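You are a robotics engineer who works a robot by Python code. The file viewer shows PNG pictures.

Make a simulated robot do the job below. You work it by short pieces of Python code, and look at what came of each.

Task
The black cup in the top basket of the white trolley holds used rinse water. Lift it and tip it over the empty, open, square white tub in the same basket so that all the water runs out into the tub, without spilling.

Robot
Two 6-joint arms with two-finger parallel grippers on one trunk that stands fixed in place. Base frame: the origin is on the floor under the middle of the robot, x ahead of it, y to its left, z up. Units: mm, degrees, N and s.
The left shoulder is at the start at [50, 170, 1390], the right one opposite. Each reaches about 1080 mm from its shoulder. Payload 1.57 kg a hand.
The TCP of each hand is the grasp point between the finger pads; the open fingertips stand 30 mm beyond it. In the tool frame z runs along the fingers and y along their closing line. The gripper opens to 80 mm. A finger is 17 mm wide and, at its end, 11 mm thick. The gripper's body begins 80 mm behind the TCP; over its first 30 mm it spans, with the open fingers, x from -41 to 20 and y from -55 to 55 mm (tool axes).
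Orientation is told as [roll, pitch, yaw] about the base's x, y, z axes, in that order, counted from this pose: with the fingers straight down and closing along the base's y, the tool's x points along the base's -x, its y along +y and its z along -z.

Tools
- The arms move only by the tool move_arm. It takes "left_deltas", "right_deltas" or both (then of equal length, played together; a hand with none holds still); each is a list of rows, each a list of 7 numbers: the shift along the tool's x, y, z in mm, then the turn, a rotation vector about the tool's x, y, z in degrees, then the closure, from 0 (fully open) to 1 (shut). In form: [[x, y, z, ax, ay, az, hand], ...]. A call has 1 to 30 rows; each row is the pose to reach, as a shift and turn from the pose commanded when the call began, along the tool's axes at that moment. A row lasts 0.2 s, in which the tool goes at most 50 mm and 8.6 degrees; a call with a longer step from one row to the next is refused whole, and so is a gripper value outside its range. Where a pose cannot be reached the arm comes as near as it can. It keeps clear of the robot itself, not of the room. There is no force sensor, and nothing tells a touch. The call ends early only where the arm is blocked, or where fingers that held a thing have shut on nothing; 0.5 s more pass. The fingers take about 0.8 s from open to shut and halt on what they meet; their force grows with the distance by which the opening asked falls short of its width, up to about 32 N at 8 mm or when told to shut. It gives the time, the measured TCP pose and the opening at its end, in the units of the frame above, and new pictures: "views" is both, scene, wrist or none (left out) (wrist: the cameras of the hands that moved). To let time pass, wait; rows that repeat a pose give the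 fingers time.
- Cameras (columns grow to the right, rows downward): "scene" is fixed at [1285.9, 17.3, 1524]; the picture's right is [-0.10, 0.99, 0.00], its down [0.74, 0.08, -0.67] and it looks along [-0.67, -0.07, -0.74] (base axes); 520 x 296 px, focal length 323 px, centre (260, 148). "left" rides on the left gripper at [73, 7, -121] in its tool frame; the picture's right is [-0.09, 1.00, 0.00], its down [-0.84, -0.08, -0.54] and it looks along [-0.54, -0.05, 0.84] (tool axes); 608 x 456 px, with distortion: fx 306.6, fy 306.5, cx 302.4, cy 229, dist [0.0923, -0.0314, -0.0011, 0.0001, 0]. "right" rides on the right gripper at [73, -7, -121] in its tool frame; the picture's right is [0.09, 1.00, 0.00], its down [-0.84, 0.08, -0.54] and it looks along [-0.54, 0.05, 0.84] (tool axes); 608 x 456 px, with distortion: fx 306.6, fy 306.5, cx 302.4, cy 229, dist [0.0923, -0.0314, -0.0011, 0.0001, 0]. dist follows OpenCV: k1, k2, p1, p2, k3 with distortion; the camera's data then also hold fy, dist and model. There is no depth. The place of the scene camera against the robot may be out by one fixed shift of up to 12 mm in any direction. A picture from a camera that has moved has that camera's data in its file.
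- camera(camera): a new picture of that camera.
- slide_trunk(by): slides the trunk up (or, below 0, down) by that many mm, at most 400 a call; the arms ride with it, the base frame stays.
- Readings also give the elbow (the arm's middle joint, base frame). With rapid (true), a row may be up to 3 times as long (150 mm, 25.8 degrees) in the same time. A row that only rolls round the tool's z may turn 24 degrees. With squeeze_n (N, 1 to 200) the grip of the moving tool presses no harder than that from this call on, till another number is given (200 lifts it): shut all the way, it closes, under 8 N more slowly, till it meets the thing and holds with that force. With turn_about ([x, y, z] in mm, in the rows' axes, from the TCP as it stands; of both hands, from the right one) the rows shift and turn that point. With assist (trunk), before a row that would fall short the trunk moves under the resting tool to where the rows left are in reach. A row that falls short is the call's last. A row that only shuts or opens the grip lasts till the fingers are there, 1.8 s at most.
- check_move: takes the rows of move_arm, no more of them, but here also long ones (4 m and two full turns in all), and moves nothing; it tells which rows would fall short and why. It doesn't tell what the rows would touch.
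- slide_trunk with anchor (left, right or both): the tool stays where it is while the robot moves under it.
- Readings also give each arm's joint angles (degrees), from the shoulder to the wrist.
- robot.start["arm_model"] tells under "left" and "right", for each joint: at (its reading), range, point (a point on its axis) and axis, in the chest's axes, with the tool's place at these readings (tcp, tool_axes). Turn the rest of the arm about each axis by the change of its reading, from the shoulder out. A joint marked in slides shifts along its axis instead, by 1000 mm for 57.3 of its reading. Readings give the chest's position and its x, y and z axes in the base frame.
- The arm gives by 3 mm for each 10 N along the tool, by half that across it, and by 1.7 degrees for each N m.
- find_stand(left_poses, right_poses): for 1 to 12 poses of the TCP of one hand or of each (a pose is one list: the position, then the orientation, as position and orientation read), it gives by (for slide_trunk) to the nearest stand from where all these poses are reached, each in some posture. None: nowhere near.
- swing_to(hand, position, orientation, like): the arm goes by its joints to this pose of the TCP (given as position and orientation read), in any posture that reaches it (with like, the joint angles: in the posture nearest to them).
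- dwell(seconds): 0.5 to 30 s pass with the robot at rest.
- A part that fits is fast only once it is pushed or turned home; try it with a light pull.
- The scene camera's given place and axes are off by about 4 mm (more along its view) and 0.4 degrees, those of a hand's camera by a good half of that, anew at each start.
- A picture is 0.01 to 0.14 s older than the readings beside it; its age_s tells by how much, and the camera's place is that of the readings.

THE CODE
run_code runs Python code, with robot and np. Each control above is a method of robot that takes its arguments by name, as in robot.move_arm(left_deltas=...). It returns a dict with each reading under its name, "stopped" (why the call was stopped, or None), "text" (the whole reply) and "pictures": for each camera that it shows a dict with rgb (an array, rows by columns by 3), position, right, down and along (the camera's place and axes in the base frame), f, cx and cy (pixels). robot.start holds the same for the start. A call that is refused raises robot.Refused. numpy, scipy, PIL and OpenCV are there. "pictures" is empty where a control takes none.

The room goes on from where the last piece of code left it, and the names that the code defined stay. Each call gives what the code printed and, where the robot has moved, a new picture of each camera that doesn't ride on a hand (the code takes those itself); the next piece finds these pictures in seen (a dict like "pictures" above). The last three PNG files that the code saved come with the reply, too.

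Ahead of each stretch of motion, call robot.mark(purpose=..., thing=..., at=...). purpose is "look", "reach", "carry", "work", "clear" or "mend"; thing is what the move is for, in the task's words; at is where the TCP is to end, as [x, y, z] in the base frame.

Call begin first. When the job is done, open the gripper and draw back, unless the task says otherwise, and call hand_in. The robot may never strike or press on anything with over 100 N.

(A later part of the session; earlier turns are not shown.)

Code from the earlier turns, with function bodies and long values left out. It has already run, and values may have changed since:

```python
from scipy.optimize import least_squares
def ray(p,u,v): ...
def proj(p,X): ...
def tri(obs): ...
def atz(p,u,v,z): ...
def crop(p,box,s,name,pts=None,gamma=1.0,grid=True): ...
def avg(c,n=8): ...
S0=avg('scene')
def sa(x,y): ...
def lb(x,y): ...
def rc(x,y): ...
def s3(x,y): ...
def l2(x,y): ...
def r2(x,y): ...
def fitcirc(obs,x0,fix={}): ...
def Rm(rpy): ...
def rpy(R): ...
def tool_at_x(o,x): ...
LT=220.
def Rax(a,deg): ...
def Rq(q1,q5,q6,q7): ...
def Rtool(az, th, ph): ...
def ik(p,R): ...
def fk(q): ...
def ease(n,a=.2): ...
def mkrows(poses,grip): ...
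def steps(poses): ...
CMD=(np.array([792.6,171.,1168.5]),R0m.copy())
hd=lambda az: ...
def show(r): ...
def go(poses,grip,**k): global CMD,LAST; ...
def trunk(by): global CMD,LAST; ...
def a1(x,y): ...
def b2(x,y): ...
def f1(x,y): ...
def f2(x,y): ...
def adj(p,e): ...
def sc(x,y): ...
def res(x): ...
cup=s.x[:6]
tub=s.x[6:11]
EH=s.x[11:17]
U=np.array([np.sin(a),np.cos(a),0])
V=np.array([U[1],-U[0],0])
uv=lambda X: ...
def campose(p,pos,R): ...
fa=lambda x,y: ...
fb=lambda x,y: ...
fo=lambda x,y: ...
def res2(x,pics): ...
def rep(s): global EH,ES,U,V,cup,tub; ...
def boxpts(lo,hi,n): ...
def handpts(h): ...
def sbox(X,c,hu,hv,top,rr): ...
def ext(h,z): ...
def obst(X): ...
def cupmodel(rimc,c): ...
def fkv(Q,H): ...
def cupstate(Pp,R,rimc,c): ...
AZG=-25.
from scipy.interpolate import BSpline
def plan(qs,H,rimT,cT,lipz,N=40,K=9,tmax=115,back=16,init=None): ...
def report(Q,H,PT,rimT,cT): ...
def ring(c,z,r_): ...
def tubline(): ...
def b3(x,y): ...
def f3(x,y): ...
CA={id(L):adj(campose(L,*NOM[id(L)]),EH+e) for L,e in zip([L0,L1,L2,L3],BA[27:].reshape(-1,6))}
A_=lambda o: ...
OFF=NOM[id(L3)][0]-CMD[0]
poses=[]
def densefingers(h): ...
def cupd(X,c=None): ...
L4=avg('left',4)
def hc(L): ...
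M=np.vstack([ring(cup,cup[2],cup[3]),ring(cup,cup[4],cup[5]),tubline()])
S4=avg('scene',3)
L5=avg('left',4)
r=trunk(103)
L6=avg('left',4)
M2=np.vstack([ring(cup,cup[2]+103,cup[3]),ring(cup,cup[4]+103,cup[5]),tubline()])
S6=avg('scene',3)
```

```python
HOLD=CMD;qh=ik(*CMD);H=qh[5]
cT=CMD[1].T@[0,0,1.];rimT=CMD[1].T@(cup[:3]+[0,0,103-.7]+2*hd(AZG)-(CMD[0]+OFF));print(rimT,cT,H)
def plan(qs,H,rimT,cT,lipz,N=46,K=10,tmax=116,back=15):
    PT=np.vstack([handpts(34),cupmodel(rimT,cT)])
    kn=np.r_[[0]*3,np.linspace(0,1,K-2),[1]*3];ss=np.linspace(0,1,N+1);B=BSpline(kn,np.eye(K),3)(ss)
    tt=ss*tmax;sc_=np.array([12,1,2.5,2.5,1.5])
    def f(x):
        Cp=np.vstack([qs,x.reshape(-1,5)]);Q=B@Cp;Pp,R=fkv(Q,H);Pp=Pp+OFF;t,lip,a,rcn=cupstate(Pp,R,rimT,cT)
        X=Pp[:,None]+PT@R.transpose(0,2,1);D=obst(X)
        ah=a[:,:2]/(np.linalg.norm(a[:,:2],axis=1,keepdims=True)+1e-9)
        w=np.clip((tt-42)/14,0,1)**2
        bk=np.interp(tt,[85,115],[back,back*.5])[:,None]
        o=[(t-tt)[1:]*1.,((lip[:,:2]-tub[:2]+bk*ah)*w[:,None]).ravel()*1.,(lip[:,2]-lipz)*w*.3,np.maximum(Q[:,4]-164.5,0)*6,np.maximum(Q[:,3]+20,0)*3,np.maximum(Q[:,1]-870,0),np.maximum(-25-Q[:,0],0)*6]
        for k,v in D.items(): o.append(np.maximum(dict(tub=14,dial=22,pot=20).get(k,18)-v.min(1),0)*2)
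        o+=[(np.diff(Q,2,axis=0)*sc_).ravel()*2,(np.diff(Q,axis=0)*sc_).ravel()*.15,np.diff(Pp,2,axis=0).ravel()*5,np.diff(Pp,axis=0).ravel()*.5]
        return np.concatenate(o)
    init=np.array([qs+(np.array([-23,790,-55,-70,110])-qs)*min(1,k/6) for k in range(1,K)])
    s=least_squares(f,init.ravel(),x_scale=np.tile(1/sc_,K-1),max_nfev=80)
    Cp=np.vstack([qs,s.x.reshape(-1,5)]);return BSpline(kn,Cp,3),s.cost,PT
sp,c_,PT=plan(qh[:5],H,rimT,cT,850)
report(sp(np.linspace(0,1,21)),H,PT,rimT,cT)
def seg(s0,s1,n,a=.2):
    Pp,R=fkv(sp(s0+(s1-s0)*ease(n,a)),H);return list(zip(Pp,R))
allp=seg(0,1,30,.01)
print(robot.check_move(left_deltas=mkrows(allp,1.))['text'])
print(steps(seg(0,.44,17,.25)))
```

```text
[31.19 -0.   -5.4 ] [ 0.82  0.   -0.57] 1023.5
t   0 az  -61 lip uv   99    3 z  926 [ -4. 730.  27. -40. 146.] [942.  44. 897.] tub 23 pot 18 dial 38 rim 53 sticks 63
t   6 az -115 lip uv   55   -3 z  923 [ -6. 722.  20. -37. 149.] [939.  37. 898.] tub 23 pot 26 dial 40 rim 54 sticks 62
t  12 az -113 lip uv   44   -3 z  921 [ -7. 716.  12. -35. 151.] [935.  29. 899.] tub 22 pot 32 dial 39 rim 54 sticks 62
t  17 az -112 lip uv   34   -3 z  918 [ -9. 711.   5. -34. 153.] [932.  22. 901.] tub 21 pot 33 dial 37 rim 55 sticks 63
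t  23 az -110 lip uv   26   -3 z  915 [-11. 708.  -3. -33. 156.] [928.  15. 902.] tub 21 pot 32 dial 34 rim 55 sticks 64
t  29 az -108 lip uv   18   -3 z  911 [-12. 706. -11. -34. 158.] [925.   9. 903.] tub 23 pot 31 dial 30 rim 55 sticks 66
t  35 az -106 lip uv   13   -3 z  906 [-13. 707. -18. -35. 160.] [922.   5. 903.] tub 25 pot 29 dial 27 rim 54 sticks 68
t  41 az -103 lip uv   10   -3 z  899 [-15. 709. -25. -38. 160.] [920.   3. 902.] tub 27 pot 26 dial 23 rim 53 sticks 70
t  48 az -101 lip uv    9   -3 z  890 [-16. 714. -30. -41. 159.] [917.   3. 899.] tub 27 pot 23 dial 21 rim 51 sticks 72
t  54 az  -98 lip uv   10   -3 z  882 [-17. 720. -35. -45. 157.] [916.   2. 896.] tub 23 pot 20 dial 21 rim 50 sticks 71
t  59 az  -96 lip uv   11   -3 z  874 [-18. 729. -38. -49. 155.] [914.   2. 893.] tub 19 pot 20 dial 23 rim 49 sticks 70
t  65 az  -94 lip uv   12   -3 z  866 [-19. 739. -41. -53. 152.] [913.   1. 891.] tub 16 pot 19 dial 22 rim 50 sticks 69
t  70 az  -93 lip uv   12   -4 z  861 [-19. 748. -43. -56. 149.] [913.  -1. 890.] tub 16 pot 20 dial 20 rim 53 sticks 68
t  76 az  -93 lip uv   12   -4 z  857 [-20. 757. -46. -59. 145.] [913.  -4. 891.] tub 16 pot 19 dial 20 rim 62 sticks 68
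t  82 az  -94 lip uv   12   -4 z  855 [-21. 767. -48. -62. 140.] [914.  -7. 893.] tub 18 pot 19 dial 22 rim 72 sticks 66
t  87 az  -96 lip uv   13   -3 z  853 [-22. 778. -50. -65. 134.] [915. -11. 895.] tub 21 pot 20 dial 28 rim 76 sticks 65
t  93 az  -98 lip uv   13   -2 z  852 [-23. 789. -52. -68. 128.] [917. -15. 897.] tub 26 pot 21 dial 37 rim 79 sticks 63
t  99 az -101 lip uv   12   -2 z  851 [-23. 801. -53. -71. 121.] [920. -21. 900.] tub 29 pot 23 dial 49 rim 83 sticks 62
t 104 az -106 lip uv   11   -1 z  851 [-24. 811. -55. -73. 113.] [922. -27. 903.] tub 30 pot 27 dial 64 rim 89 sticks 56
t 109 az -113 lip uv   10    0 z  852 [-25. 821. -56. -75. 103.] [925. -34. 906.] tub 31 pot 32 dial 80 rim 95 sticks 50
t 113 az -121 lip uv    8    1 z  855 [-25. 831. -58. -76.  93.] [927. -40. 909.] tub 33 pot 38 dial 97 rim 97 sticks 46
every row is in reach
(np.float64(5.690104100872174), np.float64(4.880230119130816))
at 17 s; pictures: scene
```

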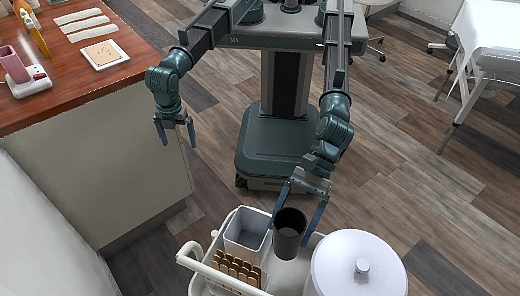

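```python
def look(tag=''):
    L=avg('left',3);S=avg('scene',3)
    p,R=CMD;p=p+OFF
    X=p+cupmodel(rimT,cT)[np.r_[0:20,220:240]]@R.T
    M=np.vstack([X,tubline()])
    crop(L,(0,0,608,456),2,'a.png',gamma=.6,grid=False,pts=proj(hc(L),M))
    crop(S,(180,136,360,296),6,'b.png',gamma=.7,pts=proj(CA[id(S0)],M))
    return L,S
robot.mark(purpose='work',thing='black cup, tipped over the white tub',at=[927,-40,909])
r=go(seg(0,.44,16,.25),1.)
L7,S7=look()
```

```text
None 21.1 [914.6, 1.3, 897.3] [-52.6, 19.8, 116.4] 67.9 [-16.7, 0.0, 7.9, 10.3, -34.5, -43.8, 158.1] [0.7, 0.1, 1024.1]
cmd [915.8   2.4 897.1] [-52.4  19.7 116.3]
at 21 s; pictures: scene, a.png, b.png
```

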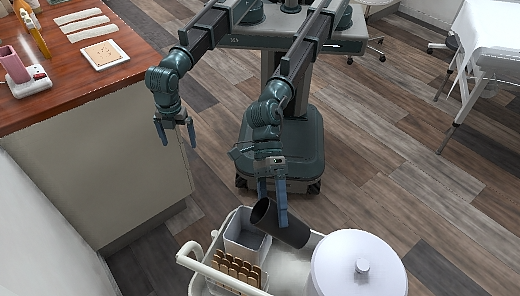

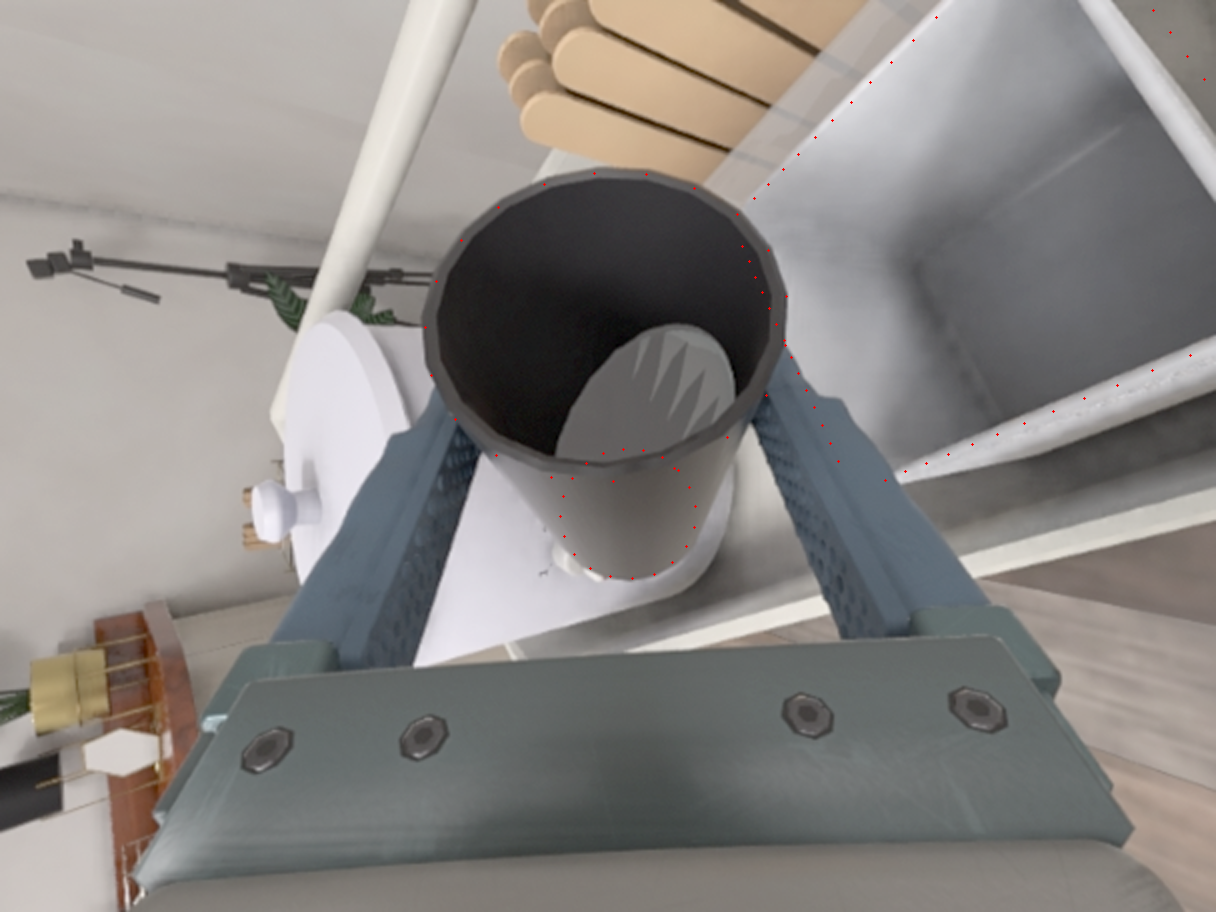

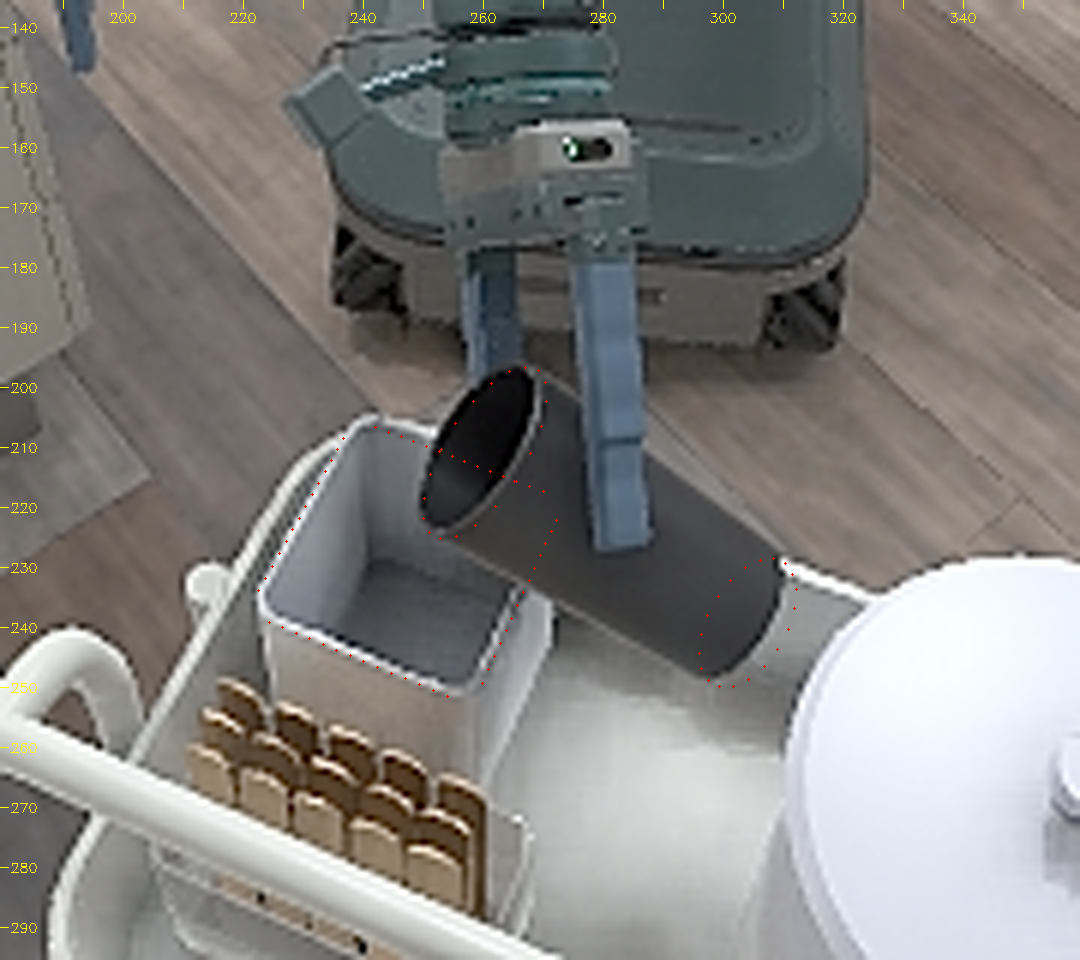

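```python
tuv=lambda X:(round(float((X[:2]-tub[:2])@U[:2]),1),round(float((X[:2]-tub[:2])@V[:2]),1))
for nm,C in [('model',hc(L7)),('reported',L7),('rep+EH',adj(L7,EH))]:
    print(nm,C['position'])
    for z in (820.6,823):
        print(z,'far out',[tuv(atz(C,x/2-.5,y/2-.5,z)) for x,y in [(1112,2),(1214,155)]],'far in',[tuv(atz(C,x/2-.5,y/2-.5,z)) for x,y in [(1082,2),(1214,200)]],'back out',[tuv(atz(C,x/2-.5,y/2-.5,z)) for x,y in [(950,2),(752,200)]],'front in',[tuv(atz(C,x/2-.5,y/2-.5,z)) for x,y in [(905,463),(1210,335)]])
pm=np.array(LAST['left_position']);Rr=Rm(LAST['left_orientation'])
t_,lip,a,rcn=cupstate(pm[None],Rr[None],rimT,cT);print(t_,lip,tuv(lip[0]))
```

```text
model [847.31 -81.76 987.89]
820.6 far out [(-44.3, 21.6), (-43.7, -16.1)] far in [(-41.0, 26.0), (-40.5, -23.6)] back out [(-23.9, 48.5), (38.8, 48.2)] front in [(31.2, -45.8), (-30.1, -46.0)]
823 far out [(-44.4, 20.4), (-43.7, -16.8)] far in [(-41.1, 24.7), (-40.5, -24.1)] back out [(-24.2, 47.0), (37.6, 46.6)] front in [(30.0, -46.1), (-30.3, -46.2)]
reported [846.3 -83.3 988. ]
820.6 far out [(-45.0, 22.4), (-44.4, -15.6)] far in [(-41.8, 26.9), (-41.1, -23.0)] back out [(-24.5, 49.8), (38.7, 49.7)] front in [(30.9, -45.1), (-30.8, -45.4)]
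823 far out [(-45.1, 21.2), (-44.4, -16.2)] far in [(-41.9, 25.5), (-41.3, -23.6)] back out [(-24.9, 48.1), (37.4, 48.1)] front in [(29.7, -45.4), (-31.0, -45.7)]
rep+EH [847.23 -81.75 990.41]
820.6 far out [(-44.0, 22.9), (-43.6, -15.4)] far in [(-40.6, 27.4), (-40.3, -22.9)] back out [(-23.2, 50.3), (40.4, 49.7)] front in [(32.4, -45.8), (-29.8, -45.7)]
823 far out [(-44.1, 21.8), (-43.6, -16.0)] far in [(-40.7, 26.1), (-40.3, -23.5)] back out [(-23.5, 48.7), (39.2, 48.2)] front in [(31.3, -46.0), (-30.0, -46.0)]
[52.75] [[920.27 -46.25 883.88]] (8.5, -3.9)
at 21 s; pictures: none, as the robot has not moved
```

```python
SHF=3*U
ps=seg(.44,.64,20,.15)
ps=[(p+SHF*min(1,(i+1)/8),R) for i,(p,R) in enumerate(ps)]
r=go(ps,1.,views='both')
Lm=r['pictures']['left'];Sm=r['pictures']['scene']
crop(Lm,(0,0,608,456),2,'a.png',gamma=.6,grid=False)
crop(Sm,(180,136,360,296),6,'b.png',gamma=.7)
```

```text
None 25.3 [912.4, -0.5, 890.5] [-52.8, -5.6, 114.8] 67.8 [-19.8, 0.0, 8.9, 11.3, -44.9, -58.1, 145.3] [0.7, 0.1, 1024.1]
cmd [913.6  -0.7 890.6] [-52.6  -5.8 114.9]
at 25 s; pictures: scene, a.png, b.png
```

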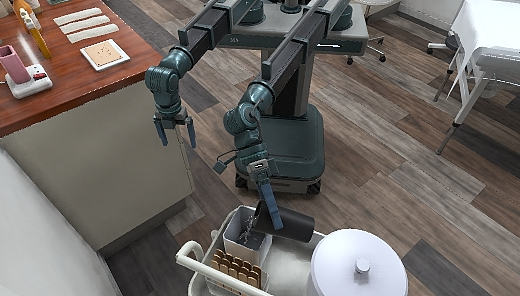

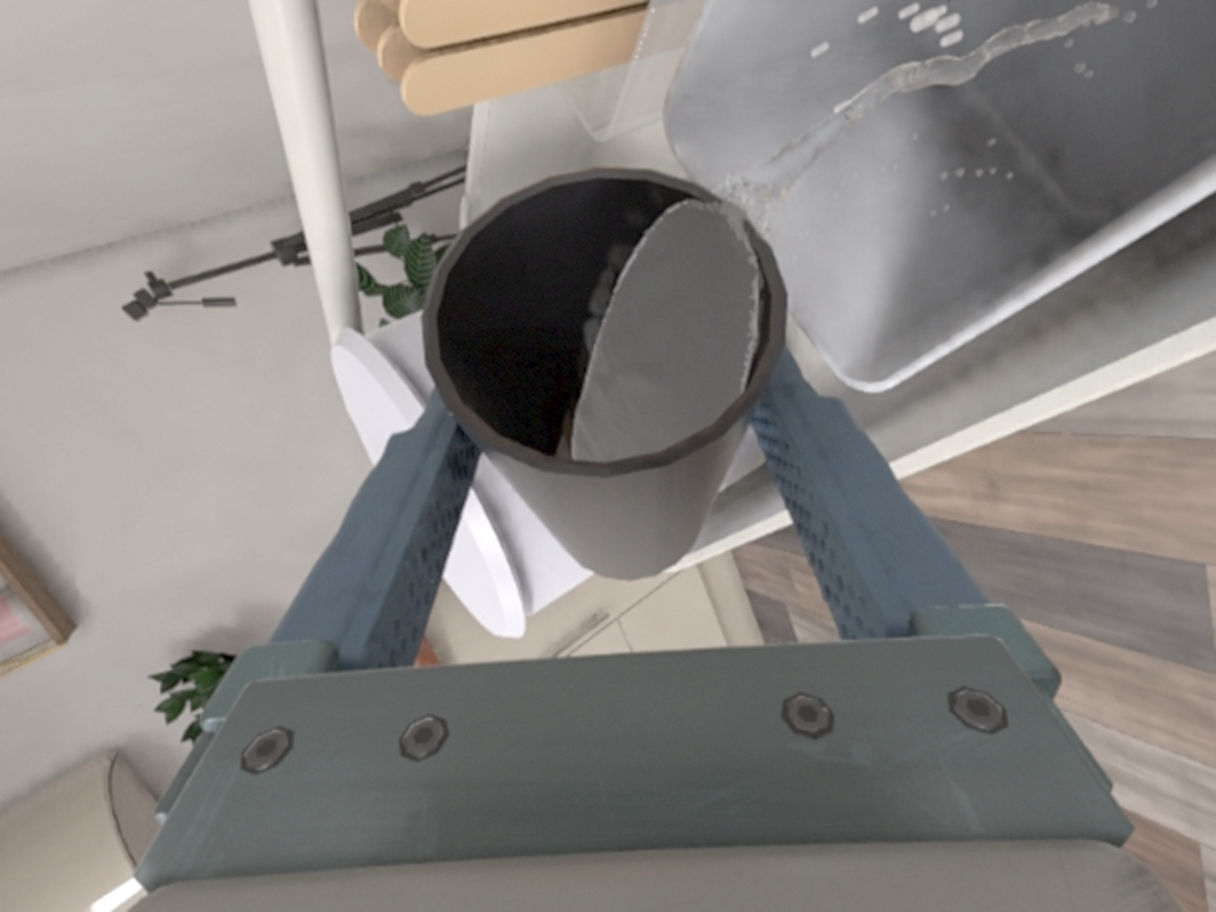

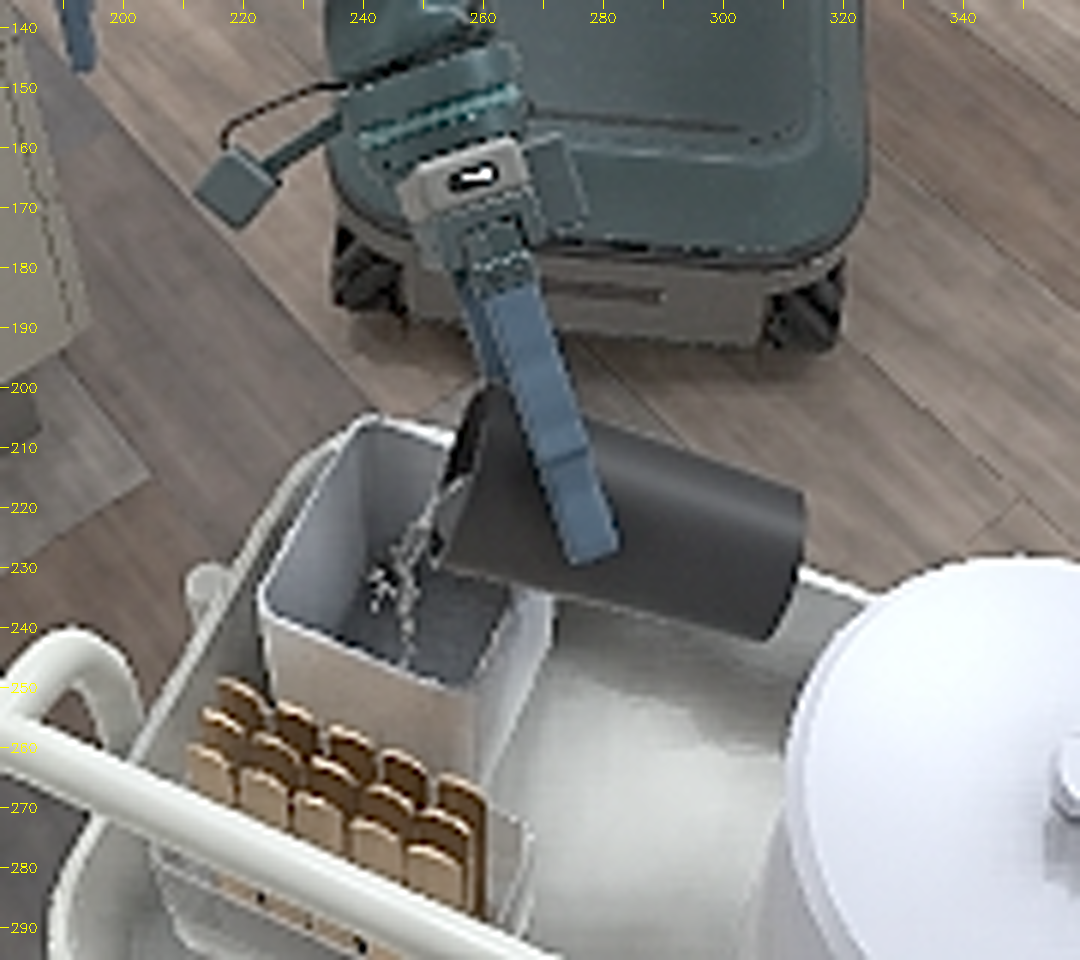

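```python
v=np.interp(np.arange(30),[0,2,16,22,27,29],[.5,1,1,2.3,2.3,.8]);ss=.64+.36*np.cumsum(v)/v.sum()
Pp,RR=fkv(sp(ss),H)
ps=[(p+SHF,R) for p,R in zip(Pp,RR)]
print(steps(ps))
r=go(ps,1.,views='both')
Lm=r['pictures']['left']
crop(Lm,(0,0,608,456),2,'c.png',gamma=.6,grid=False)
r=robot.dwell(seconds=1.5)
L8=avg('left',2);S8=avg('scene',2)
crop(L8,(0,0,608,456),2,'a.png',gamma=.6,grid=False)
crop(S8,(180,136,360,296),6,'b.png',gamma=.7)
```

```text
(np.float64(3.242127482317412), np.float64(4.437588378312831))
None 34.5 [928.0, -37.7, 907.7] [-18.4, -56.9, 70.6] 68.1 [-24.9, 0.0, 11.2, 13.4, -57.8, -76.0, 93.1] [0.7, -0.2, 1024.1]
cmd [927.8 -37.3 909.4] [-18.3 -56.9  70.4]
at 36 s; pictures: scene, c.png, a.png, b.png
```

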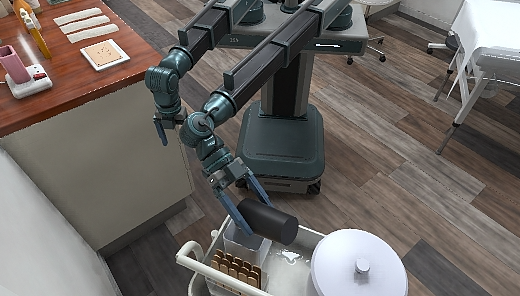

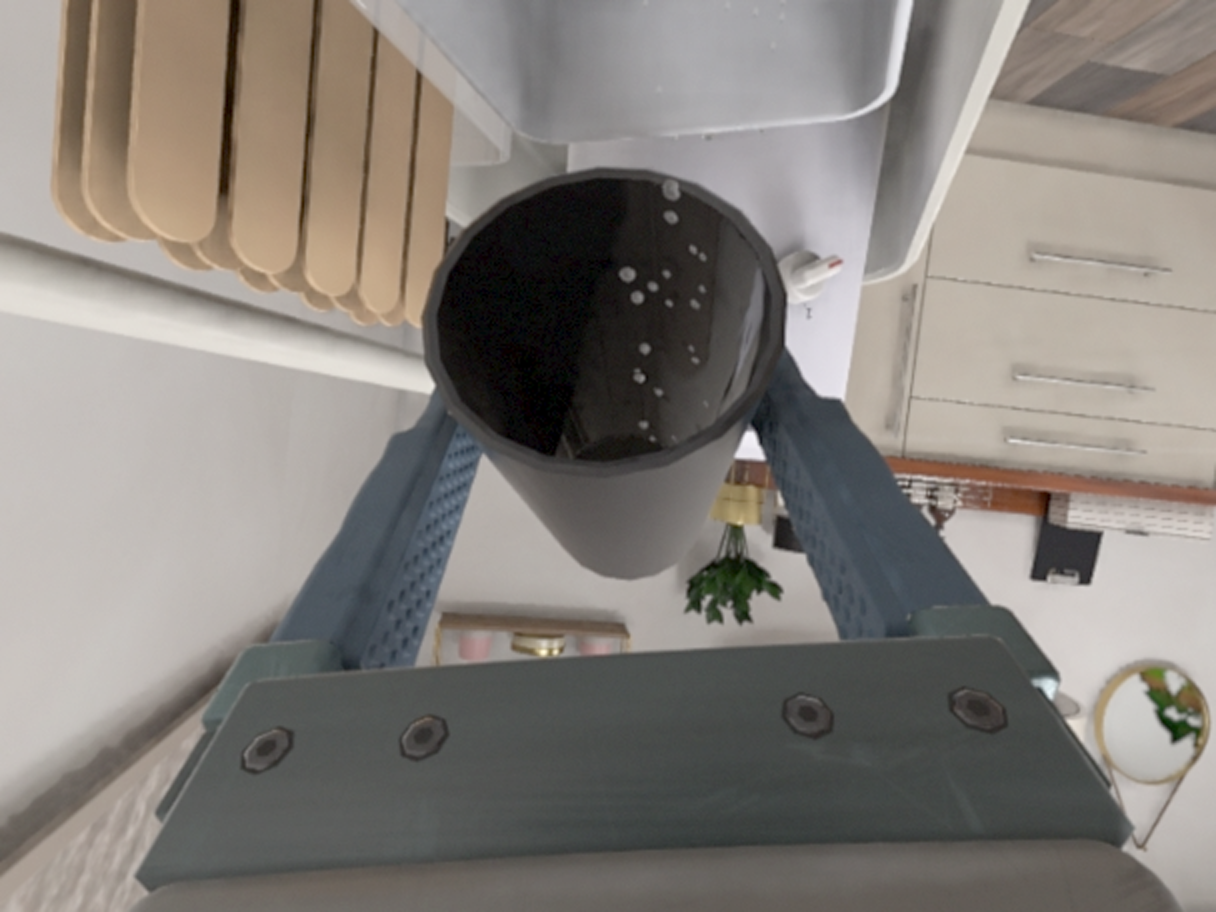

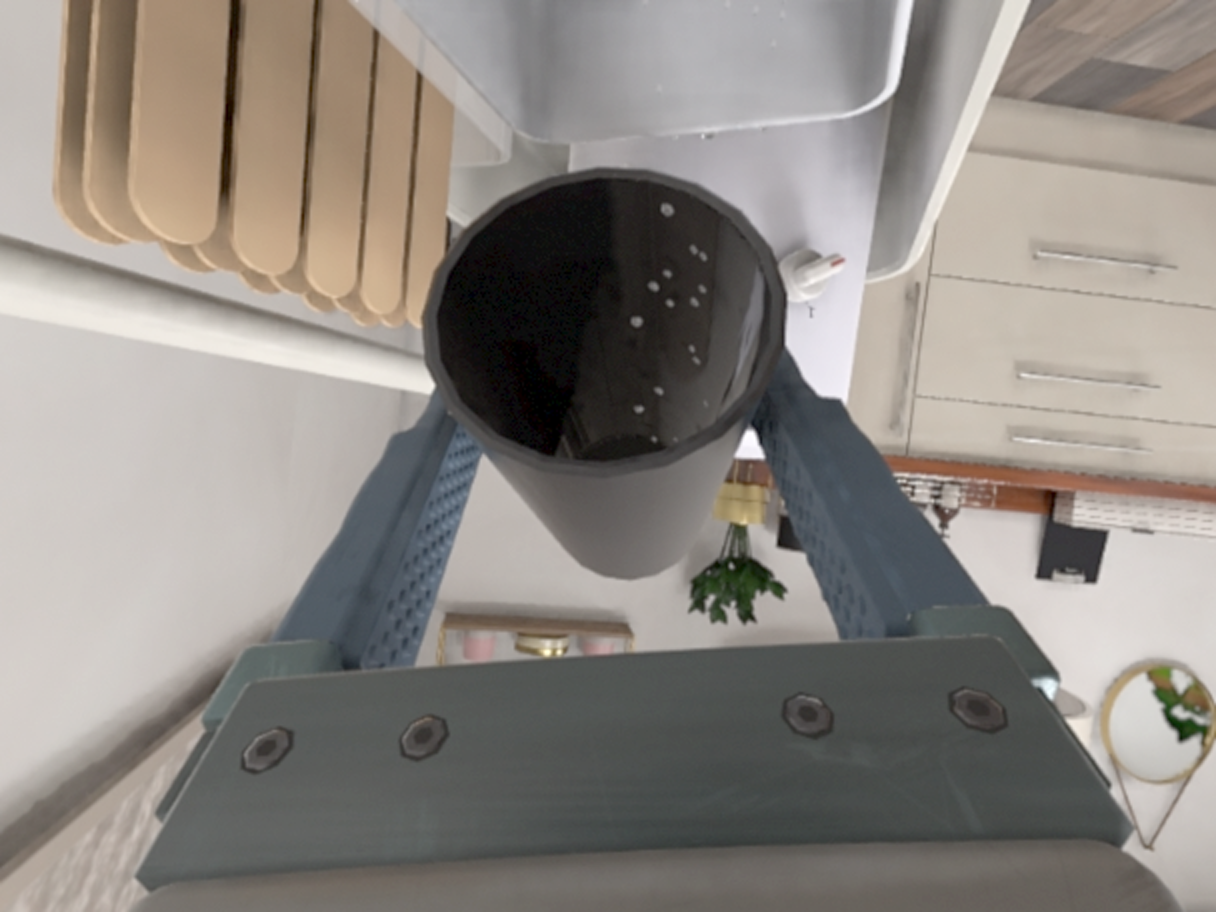

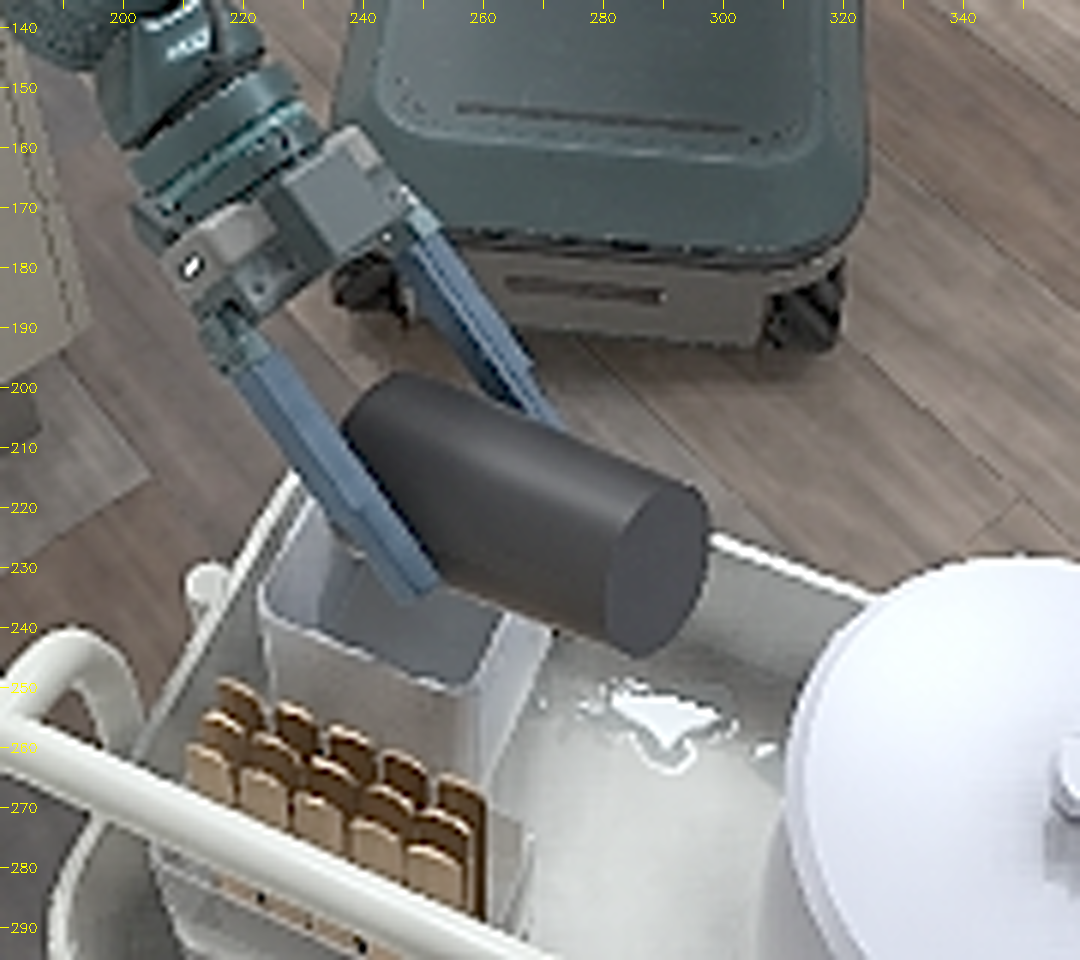

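```python
L9=avg('left',2);S9=avg('scene',4)
crop(L9,(190,60,420,300),4,'a.png',gamma=.6,grid=False)
crop(S9,(250,225,320,285),15,'b.png',gamma=1.3)
for px in [(281,251),(299,255),(291,264),(285,260),(307,260),(277,253)]: print(px,atz(CA[id(S0)],*px,695))
Pp,RR=fkv(sp(np.array([.64])),H);X=Pp[0]+SHF+cupmodel(rimT,cT)@RR[0].T;print('lowest cup point at pause',X[X[:,2].argmin()])
print(robot.camera(camera='scene')['text'])
```

```text
(281, 251) [912.3  30.2 695. ]
(299, 255) [918.2  78.6 695. ]
(291, 264) [945.1  58.5 695. ]
(285, 260) [936.   42.3 695. ]
(307, 260) [929.7 100.  695. ]
(277, 253) [919.1  19.9 695. ]
lowest cup point at pause [930.33  89.12 830.11]
taken
at 36 s; pictures: a.png, b.png
```

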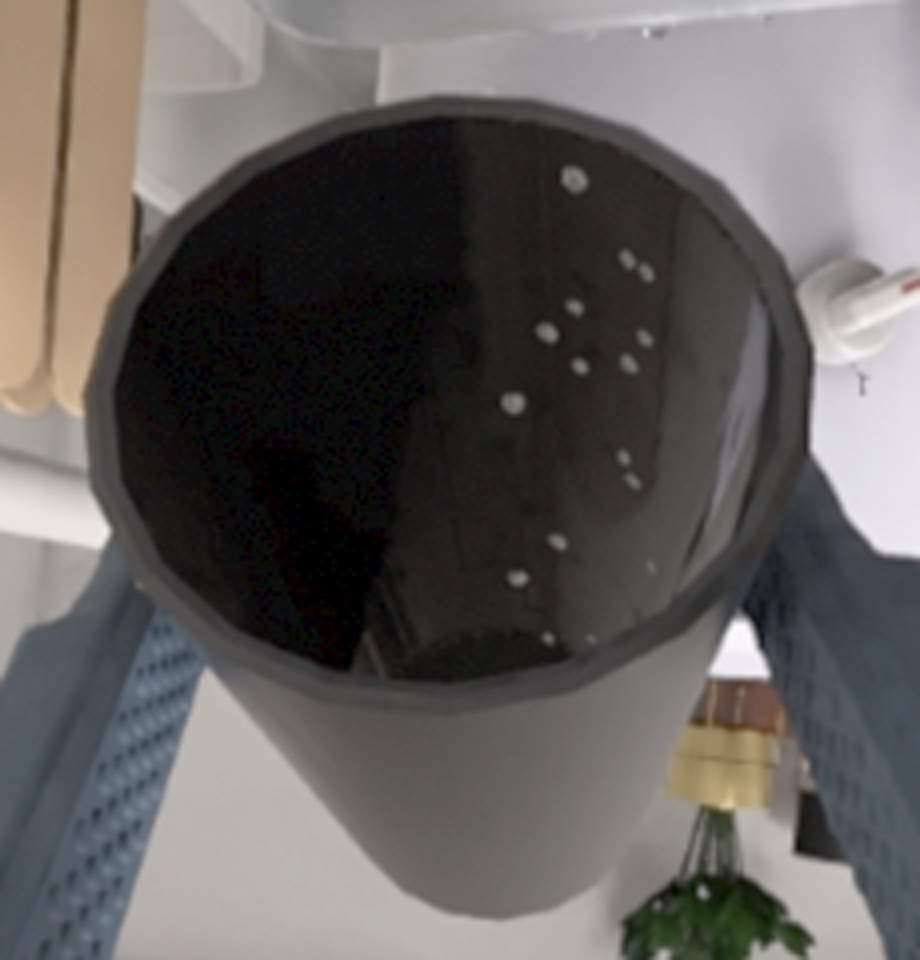

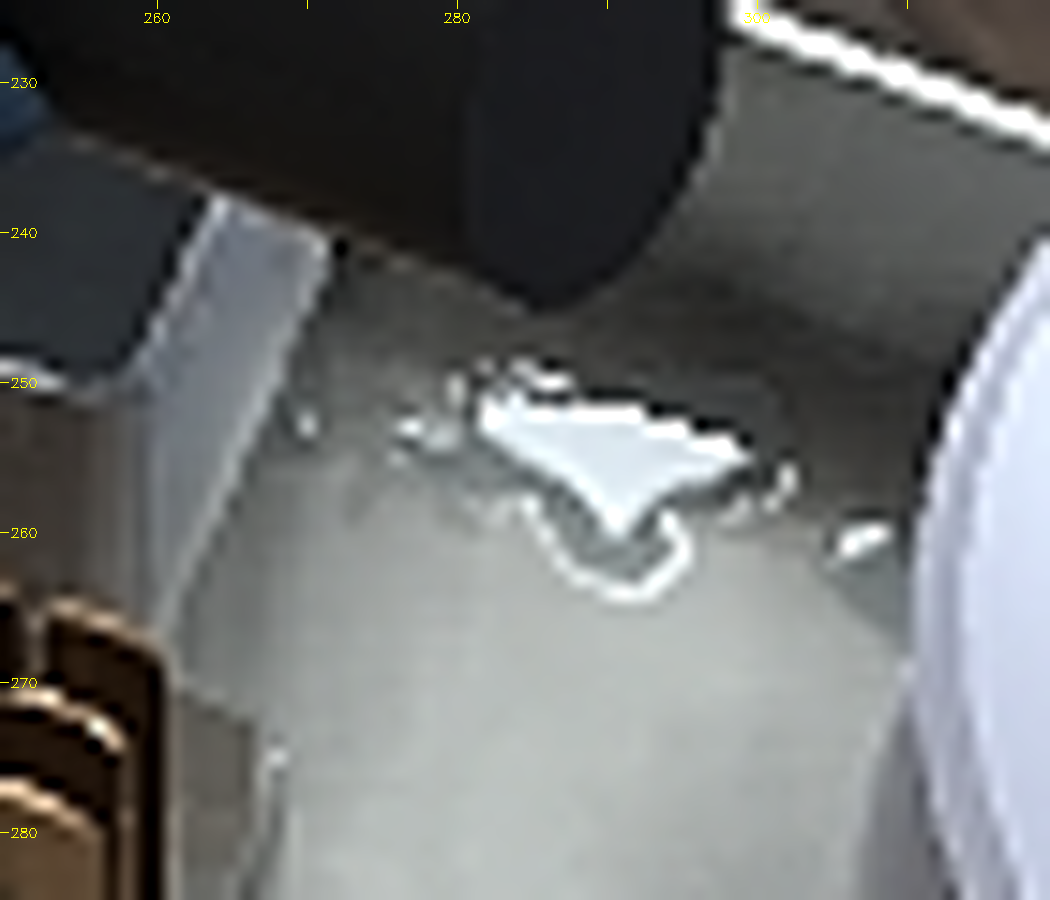

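```python
e=ease(25,.2);ss=1-e
Pp,RR=fkv(sp(ss),H)
ps=[(p+SHF*np.interp(s_,[0,.4],[.4,1]),R) for p,R,s_ in zip(Pp,RR,ss)]
print(steps(ps));chk=robot.check_move(left_deltas=mkrows(ps,1.))['text'];print(chk)
if steps(ps)[1]<8.6 and 'every row' in chk:
    robot.mark(purpose='carry',thing='black cup, back to its place',at=[942,45,794])
    r=go(ps,1.)
    L10=avg('left',3);S10=avg('scene',3)
    crop(L10,(0,0,608,456),2,'a.png',gamma=.8,grid=False,pts=proj(hc(L10),tubline()))
    crop(S10,(200,166,360,296),7,'b.png',gamma=.8)
```

```text
(np.float64(7.6561080441984455), np.float64(9.017549174062774))
every row is in reach
at 36 s; pictures: scene
```

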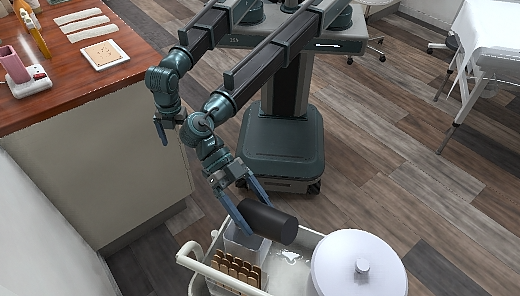

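```python
e=ease(28,.2);ss=1-e
Pp,RR=fkv(sp(ss),H)
ps=[(p+SHF*np.interp(s_,[0,.4],[.4,1]),R) for p,R,s_ in zip(Pp,RR,ss)]
print(steps(ps))
robot.mark(purpose='carry',thing='black cup, back to its place',at=[942,45,794])
r=go(ps,1.)
L10=avg('left',3);S10=avg('scene',3)
crop(L10,(0,0,608,456),2,'a.png',gamma=.8,grid=False,pts=proj(hc(L10),tubline()))
crop(S10,(200,166,360,296),7,'b.png',gamma=.8)
```

```text
(np.float64(6.817662842763325), np.float64(8.285770830142528))
None 42.1 [941.0, 44.8, 896.3] [0.0, 55.0, 154.9] 68.1 [-3.8, 0.0, 8.4, 10.4, 27.6, -40.0, 145.7] [0.6, 0.3, 1024.1]
cmd [942.   45.4 897.3] [  0.  55. 155.]
at 42 s; pictures: scene, a.png, b.png
```

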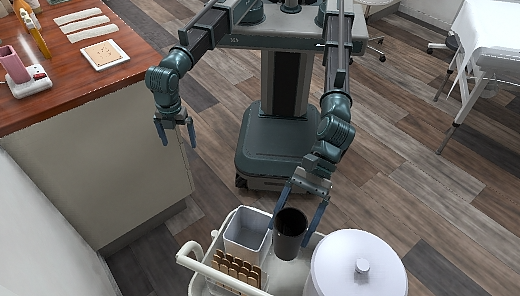

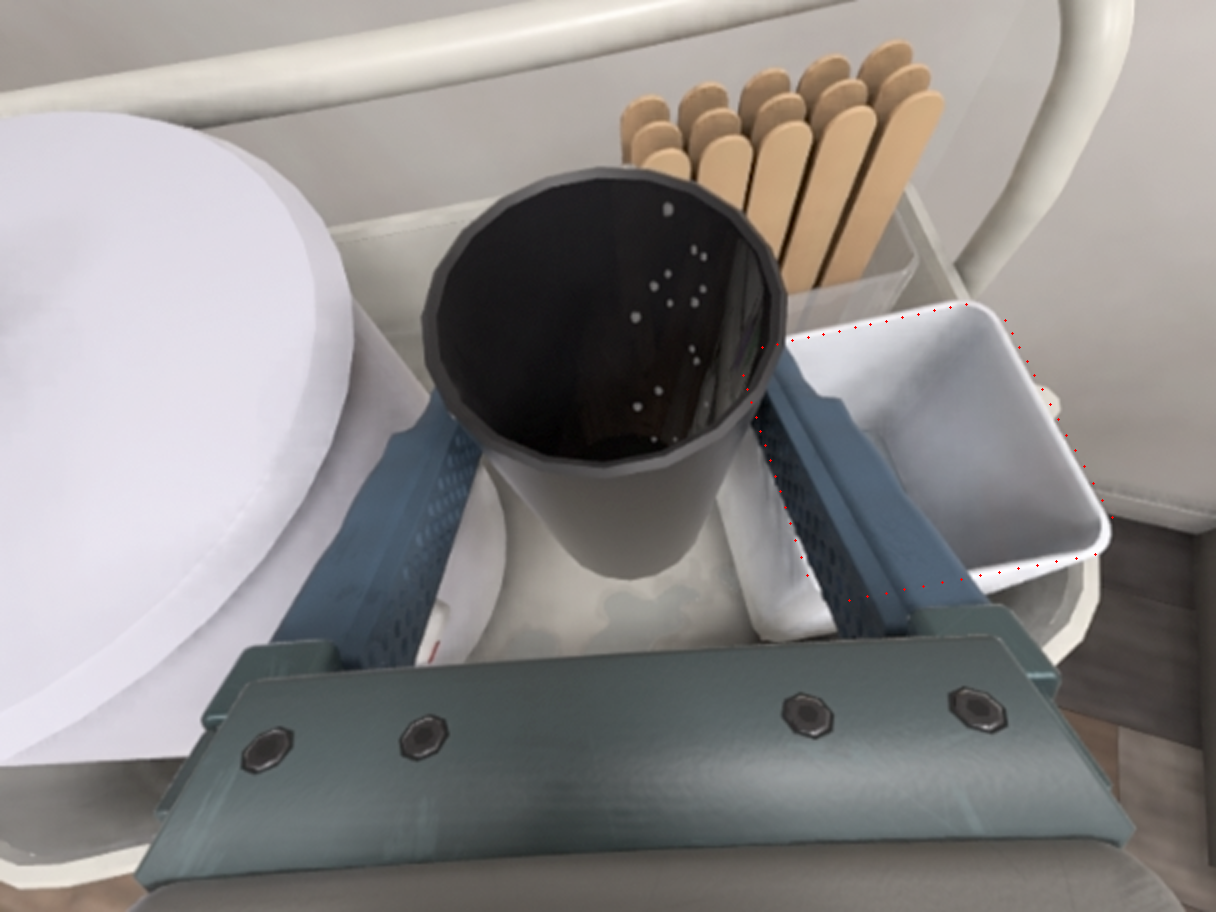

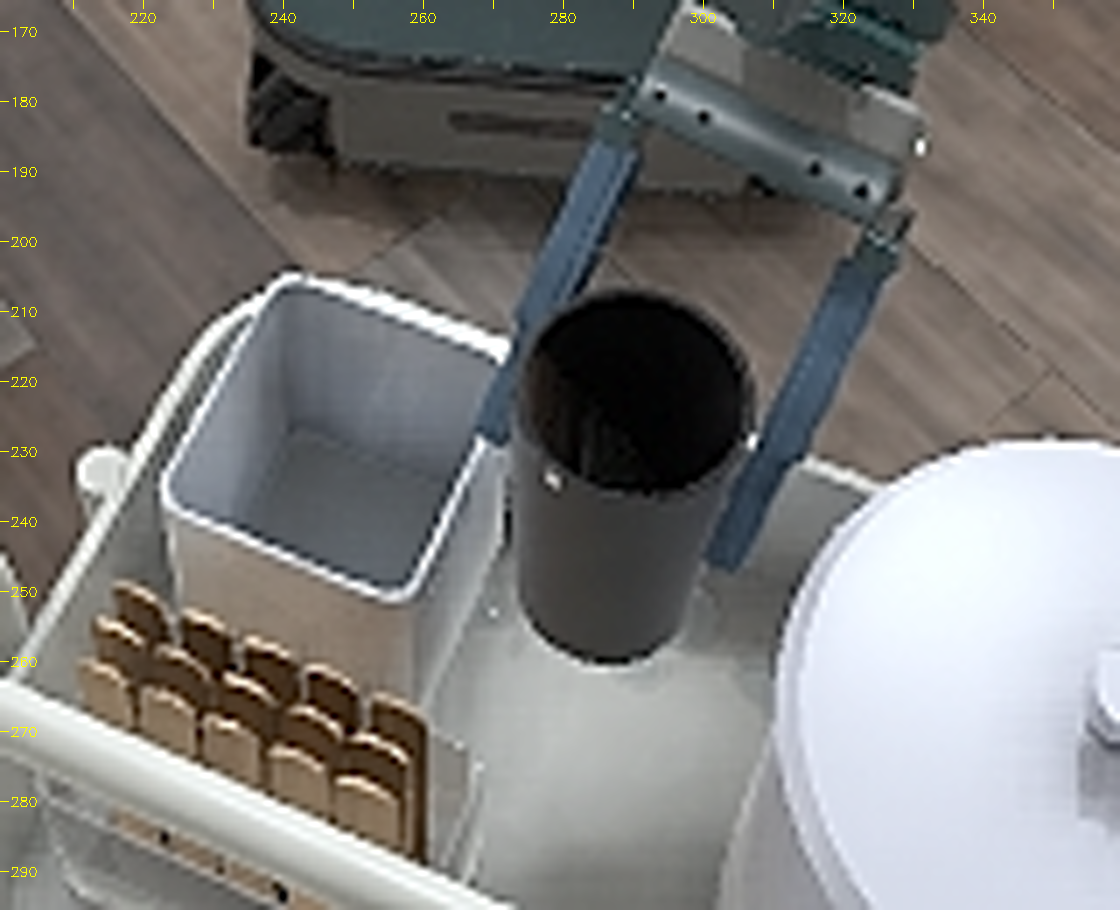

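```python
r=trunk(-102.7)
if r['stopped'] is None:
    robot.mark(purpose='clear',thing='black cup',at=[830,96,900])
    r=go([CMD],.085)
L11=avg('left',3);S11=avg('scene',3)
crop(L11,(0,0,608,456),2,'a.png',gamma=.8,grid=False,pts=proj(hc(L11),M))
crop(S11,(200,166,360,296),7,'b.png',gamma=.8)
cupN=cup.copy();cupN[:2]+=(1.2*U+2*hd(AZG))[:2]
Hc=ik(*CMD)[5];out=[]
for e in ease(14,.3):
    d=125*e;th=np.interp(d,[0,20,45,70,125],[35,33.8,30.5,25,10])
    R=Rtool(AZG,th,0);p=CMD[0]-d*hd(AZG);p[2]=Hc+LT*R[2,2];out.append((p,R))
    X=p+OFF+densefingers(36.5)@R.T;Xh=p+OFF+handpts(36.5)@R.T
    print(p.round(1),ik(p,R).round(0),{k:float(round(v.min(),1)) for k,v in obst(np.vstack([X,Xh])).items() if k in('tub','dial','rim','pot')},'cup',cupd(X,cupN).min().round(1))
print(steps(out),robot.check_move(left_deltas=mkrows(out,.085))['text'])
```

```text
None 43.8 [942.3, 44.9, 793.9] [-0.1, 55.0, 154.8] 68.1 [-3.8, 0.0, 8.4, 10.4, 27.4, -40.0, 145.8] [1.3, -0.1, 921.3]
cmd [942.   45.4 794.6]
None 44.5 [942.1, 44.5, 793.8] [-0.1, 55.0, 154.9] 73.2 [-3.9, 0.0, 8.4, 10.4, 27.3, -40.1, 145.9] [1.2, -0.1, 921.3]
cmd [942.   45.4 794.6] [  0.  55. 155.]
[940.7  46.  794.9] [ -4. 728.  27. -40. 146. 921.] {'tub': 2.6, 'pot': 15.2, 'dial': 2.7, 'rim': 28.1} cup 3.2
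[936.5  47.9 795.8] [ -4. 723.  28. -40. 146. 921.] {'tub': 3.2, 'pot': 16.3, 'dial': 3.3, 'rim': 30.4} cup 3.3
[929.6  51.2 797.2] [ -3. 715.  28. -40. 145. 921.] {'tub': 4.3, 'pot': 16.9, 'dial': 3.7, 'rim': 30.2} cup 3.6
[920.   55.6 800.2] [ -3. 704.  30. -39. 144. 921.] {'tub': 5.7, 'pot': 18.4, 'dial': 5.2, 'rim': 26.4} cup 4.6
[908.5  61.  805.7] [ -3. 689.  32. -38. 142. 921.] {'tub': 7.8, 'pot': 21.3, 'dial': 6.3, 'rim': 23.7} cup 9.1
[896.9  66.4 812.6] [ -2. 673.  35. -37. 139. 921.] {'tub': 9.5, 'pot': 25.5, 'dial': 10.0, 'rim': 23.6} cup 16.1
[885.4  71.8 822.2] [ -1. 657.  39. -35. 136. 921.] {'tub': 13.6, 'pot': 30.9, 'dial': 8.5, 'rim': 26.6} cup 24.7
[873.8  77.2 832.9] [ -1. 640.  43. -33. 132. 921.] {'tub': 23.6, 'pot': 37.3, 'dial': 11.2, 'rim': 33.3} cup 34.6
[862.2  82.6 845.3] [ -0. 624.  49. -32. 126. 921.] {'tub': 38.8, 'pot': 44.6, 'dial': 23.3, 'rim': 46.4} cup 48.4
[850.7  87.9 857.9] [  1. 609.  55. -30. 121. 921.] {'tub': 53.1, 'pot': 52.6, 'dial': 36.3, 'rim': 60.6} cup 62.8
[841.1  92.4 868.6] [  1. 597.  61. -29. 116. 921.] {'tub': 66.7, 'pot': 59.9, 'dial': 48.9, 'rim': 72.6} cup 74.9
[834.2  95.6 876.4] [  2. 589.  65. -29. 112. 921.] {'tub': 77.0, 'pot': 65.4, 'dial': 58.6, 'rim': 81.7} cup 84.2
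[830.1  97.6 881. ] [  2. 584.  68. -29. 110. 921.] {'tub': 83.3, 'pot': 68.8, 'dial': 64.7, 'rim': 87.5} cup 89.9
[828.8  98.2 882.6] [  2. 582.  69. -29. 109. 921.] {'tub': 85.4, 'pot': 69.9, 'dial': 66.7, 'rim': 89.4} cup 91.8
(np.float64(17.894177364540475), np.float64(3.4786641929499114)) every row is in reach
at 45 s; pictures: scene, a.png, b.png
```

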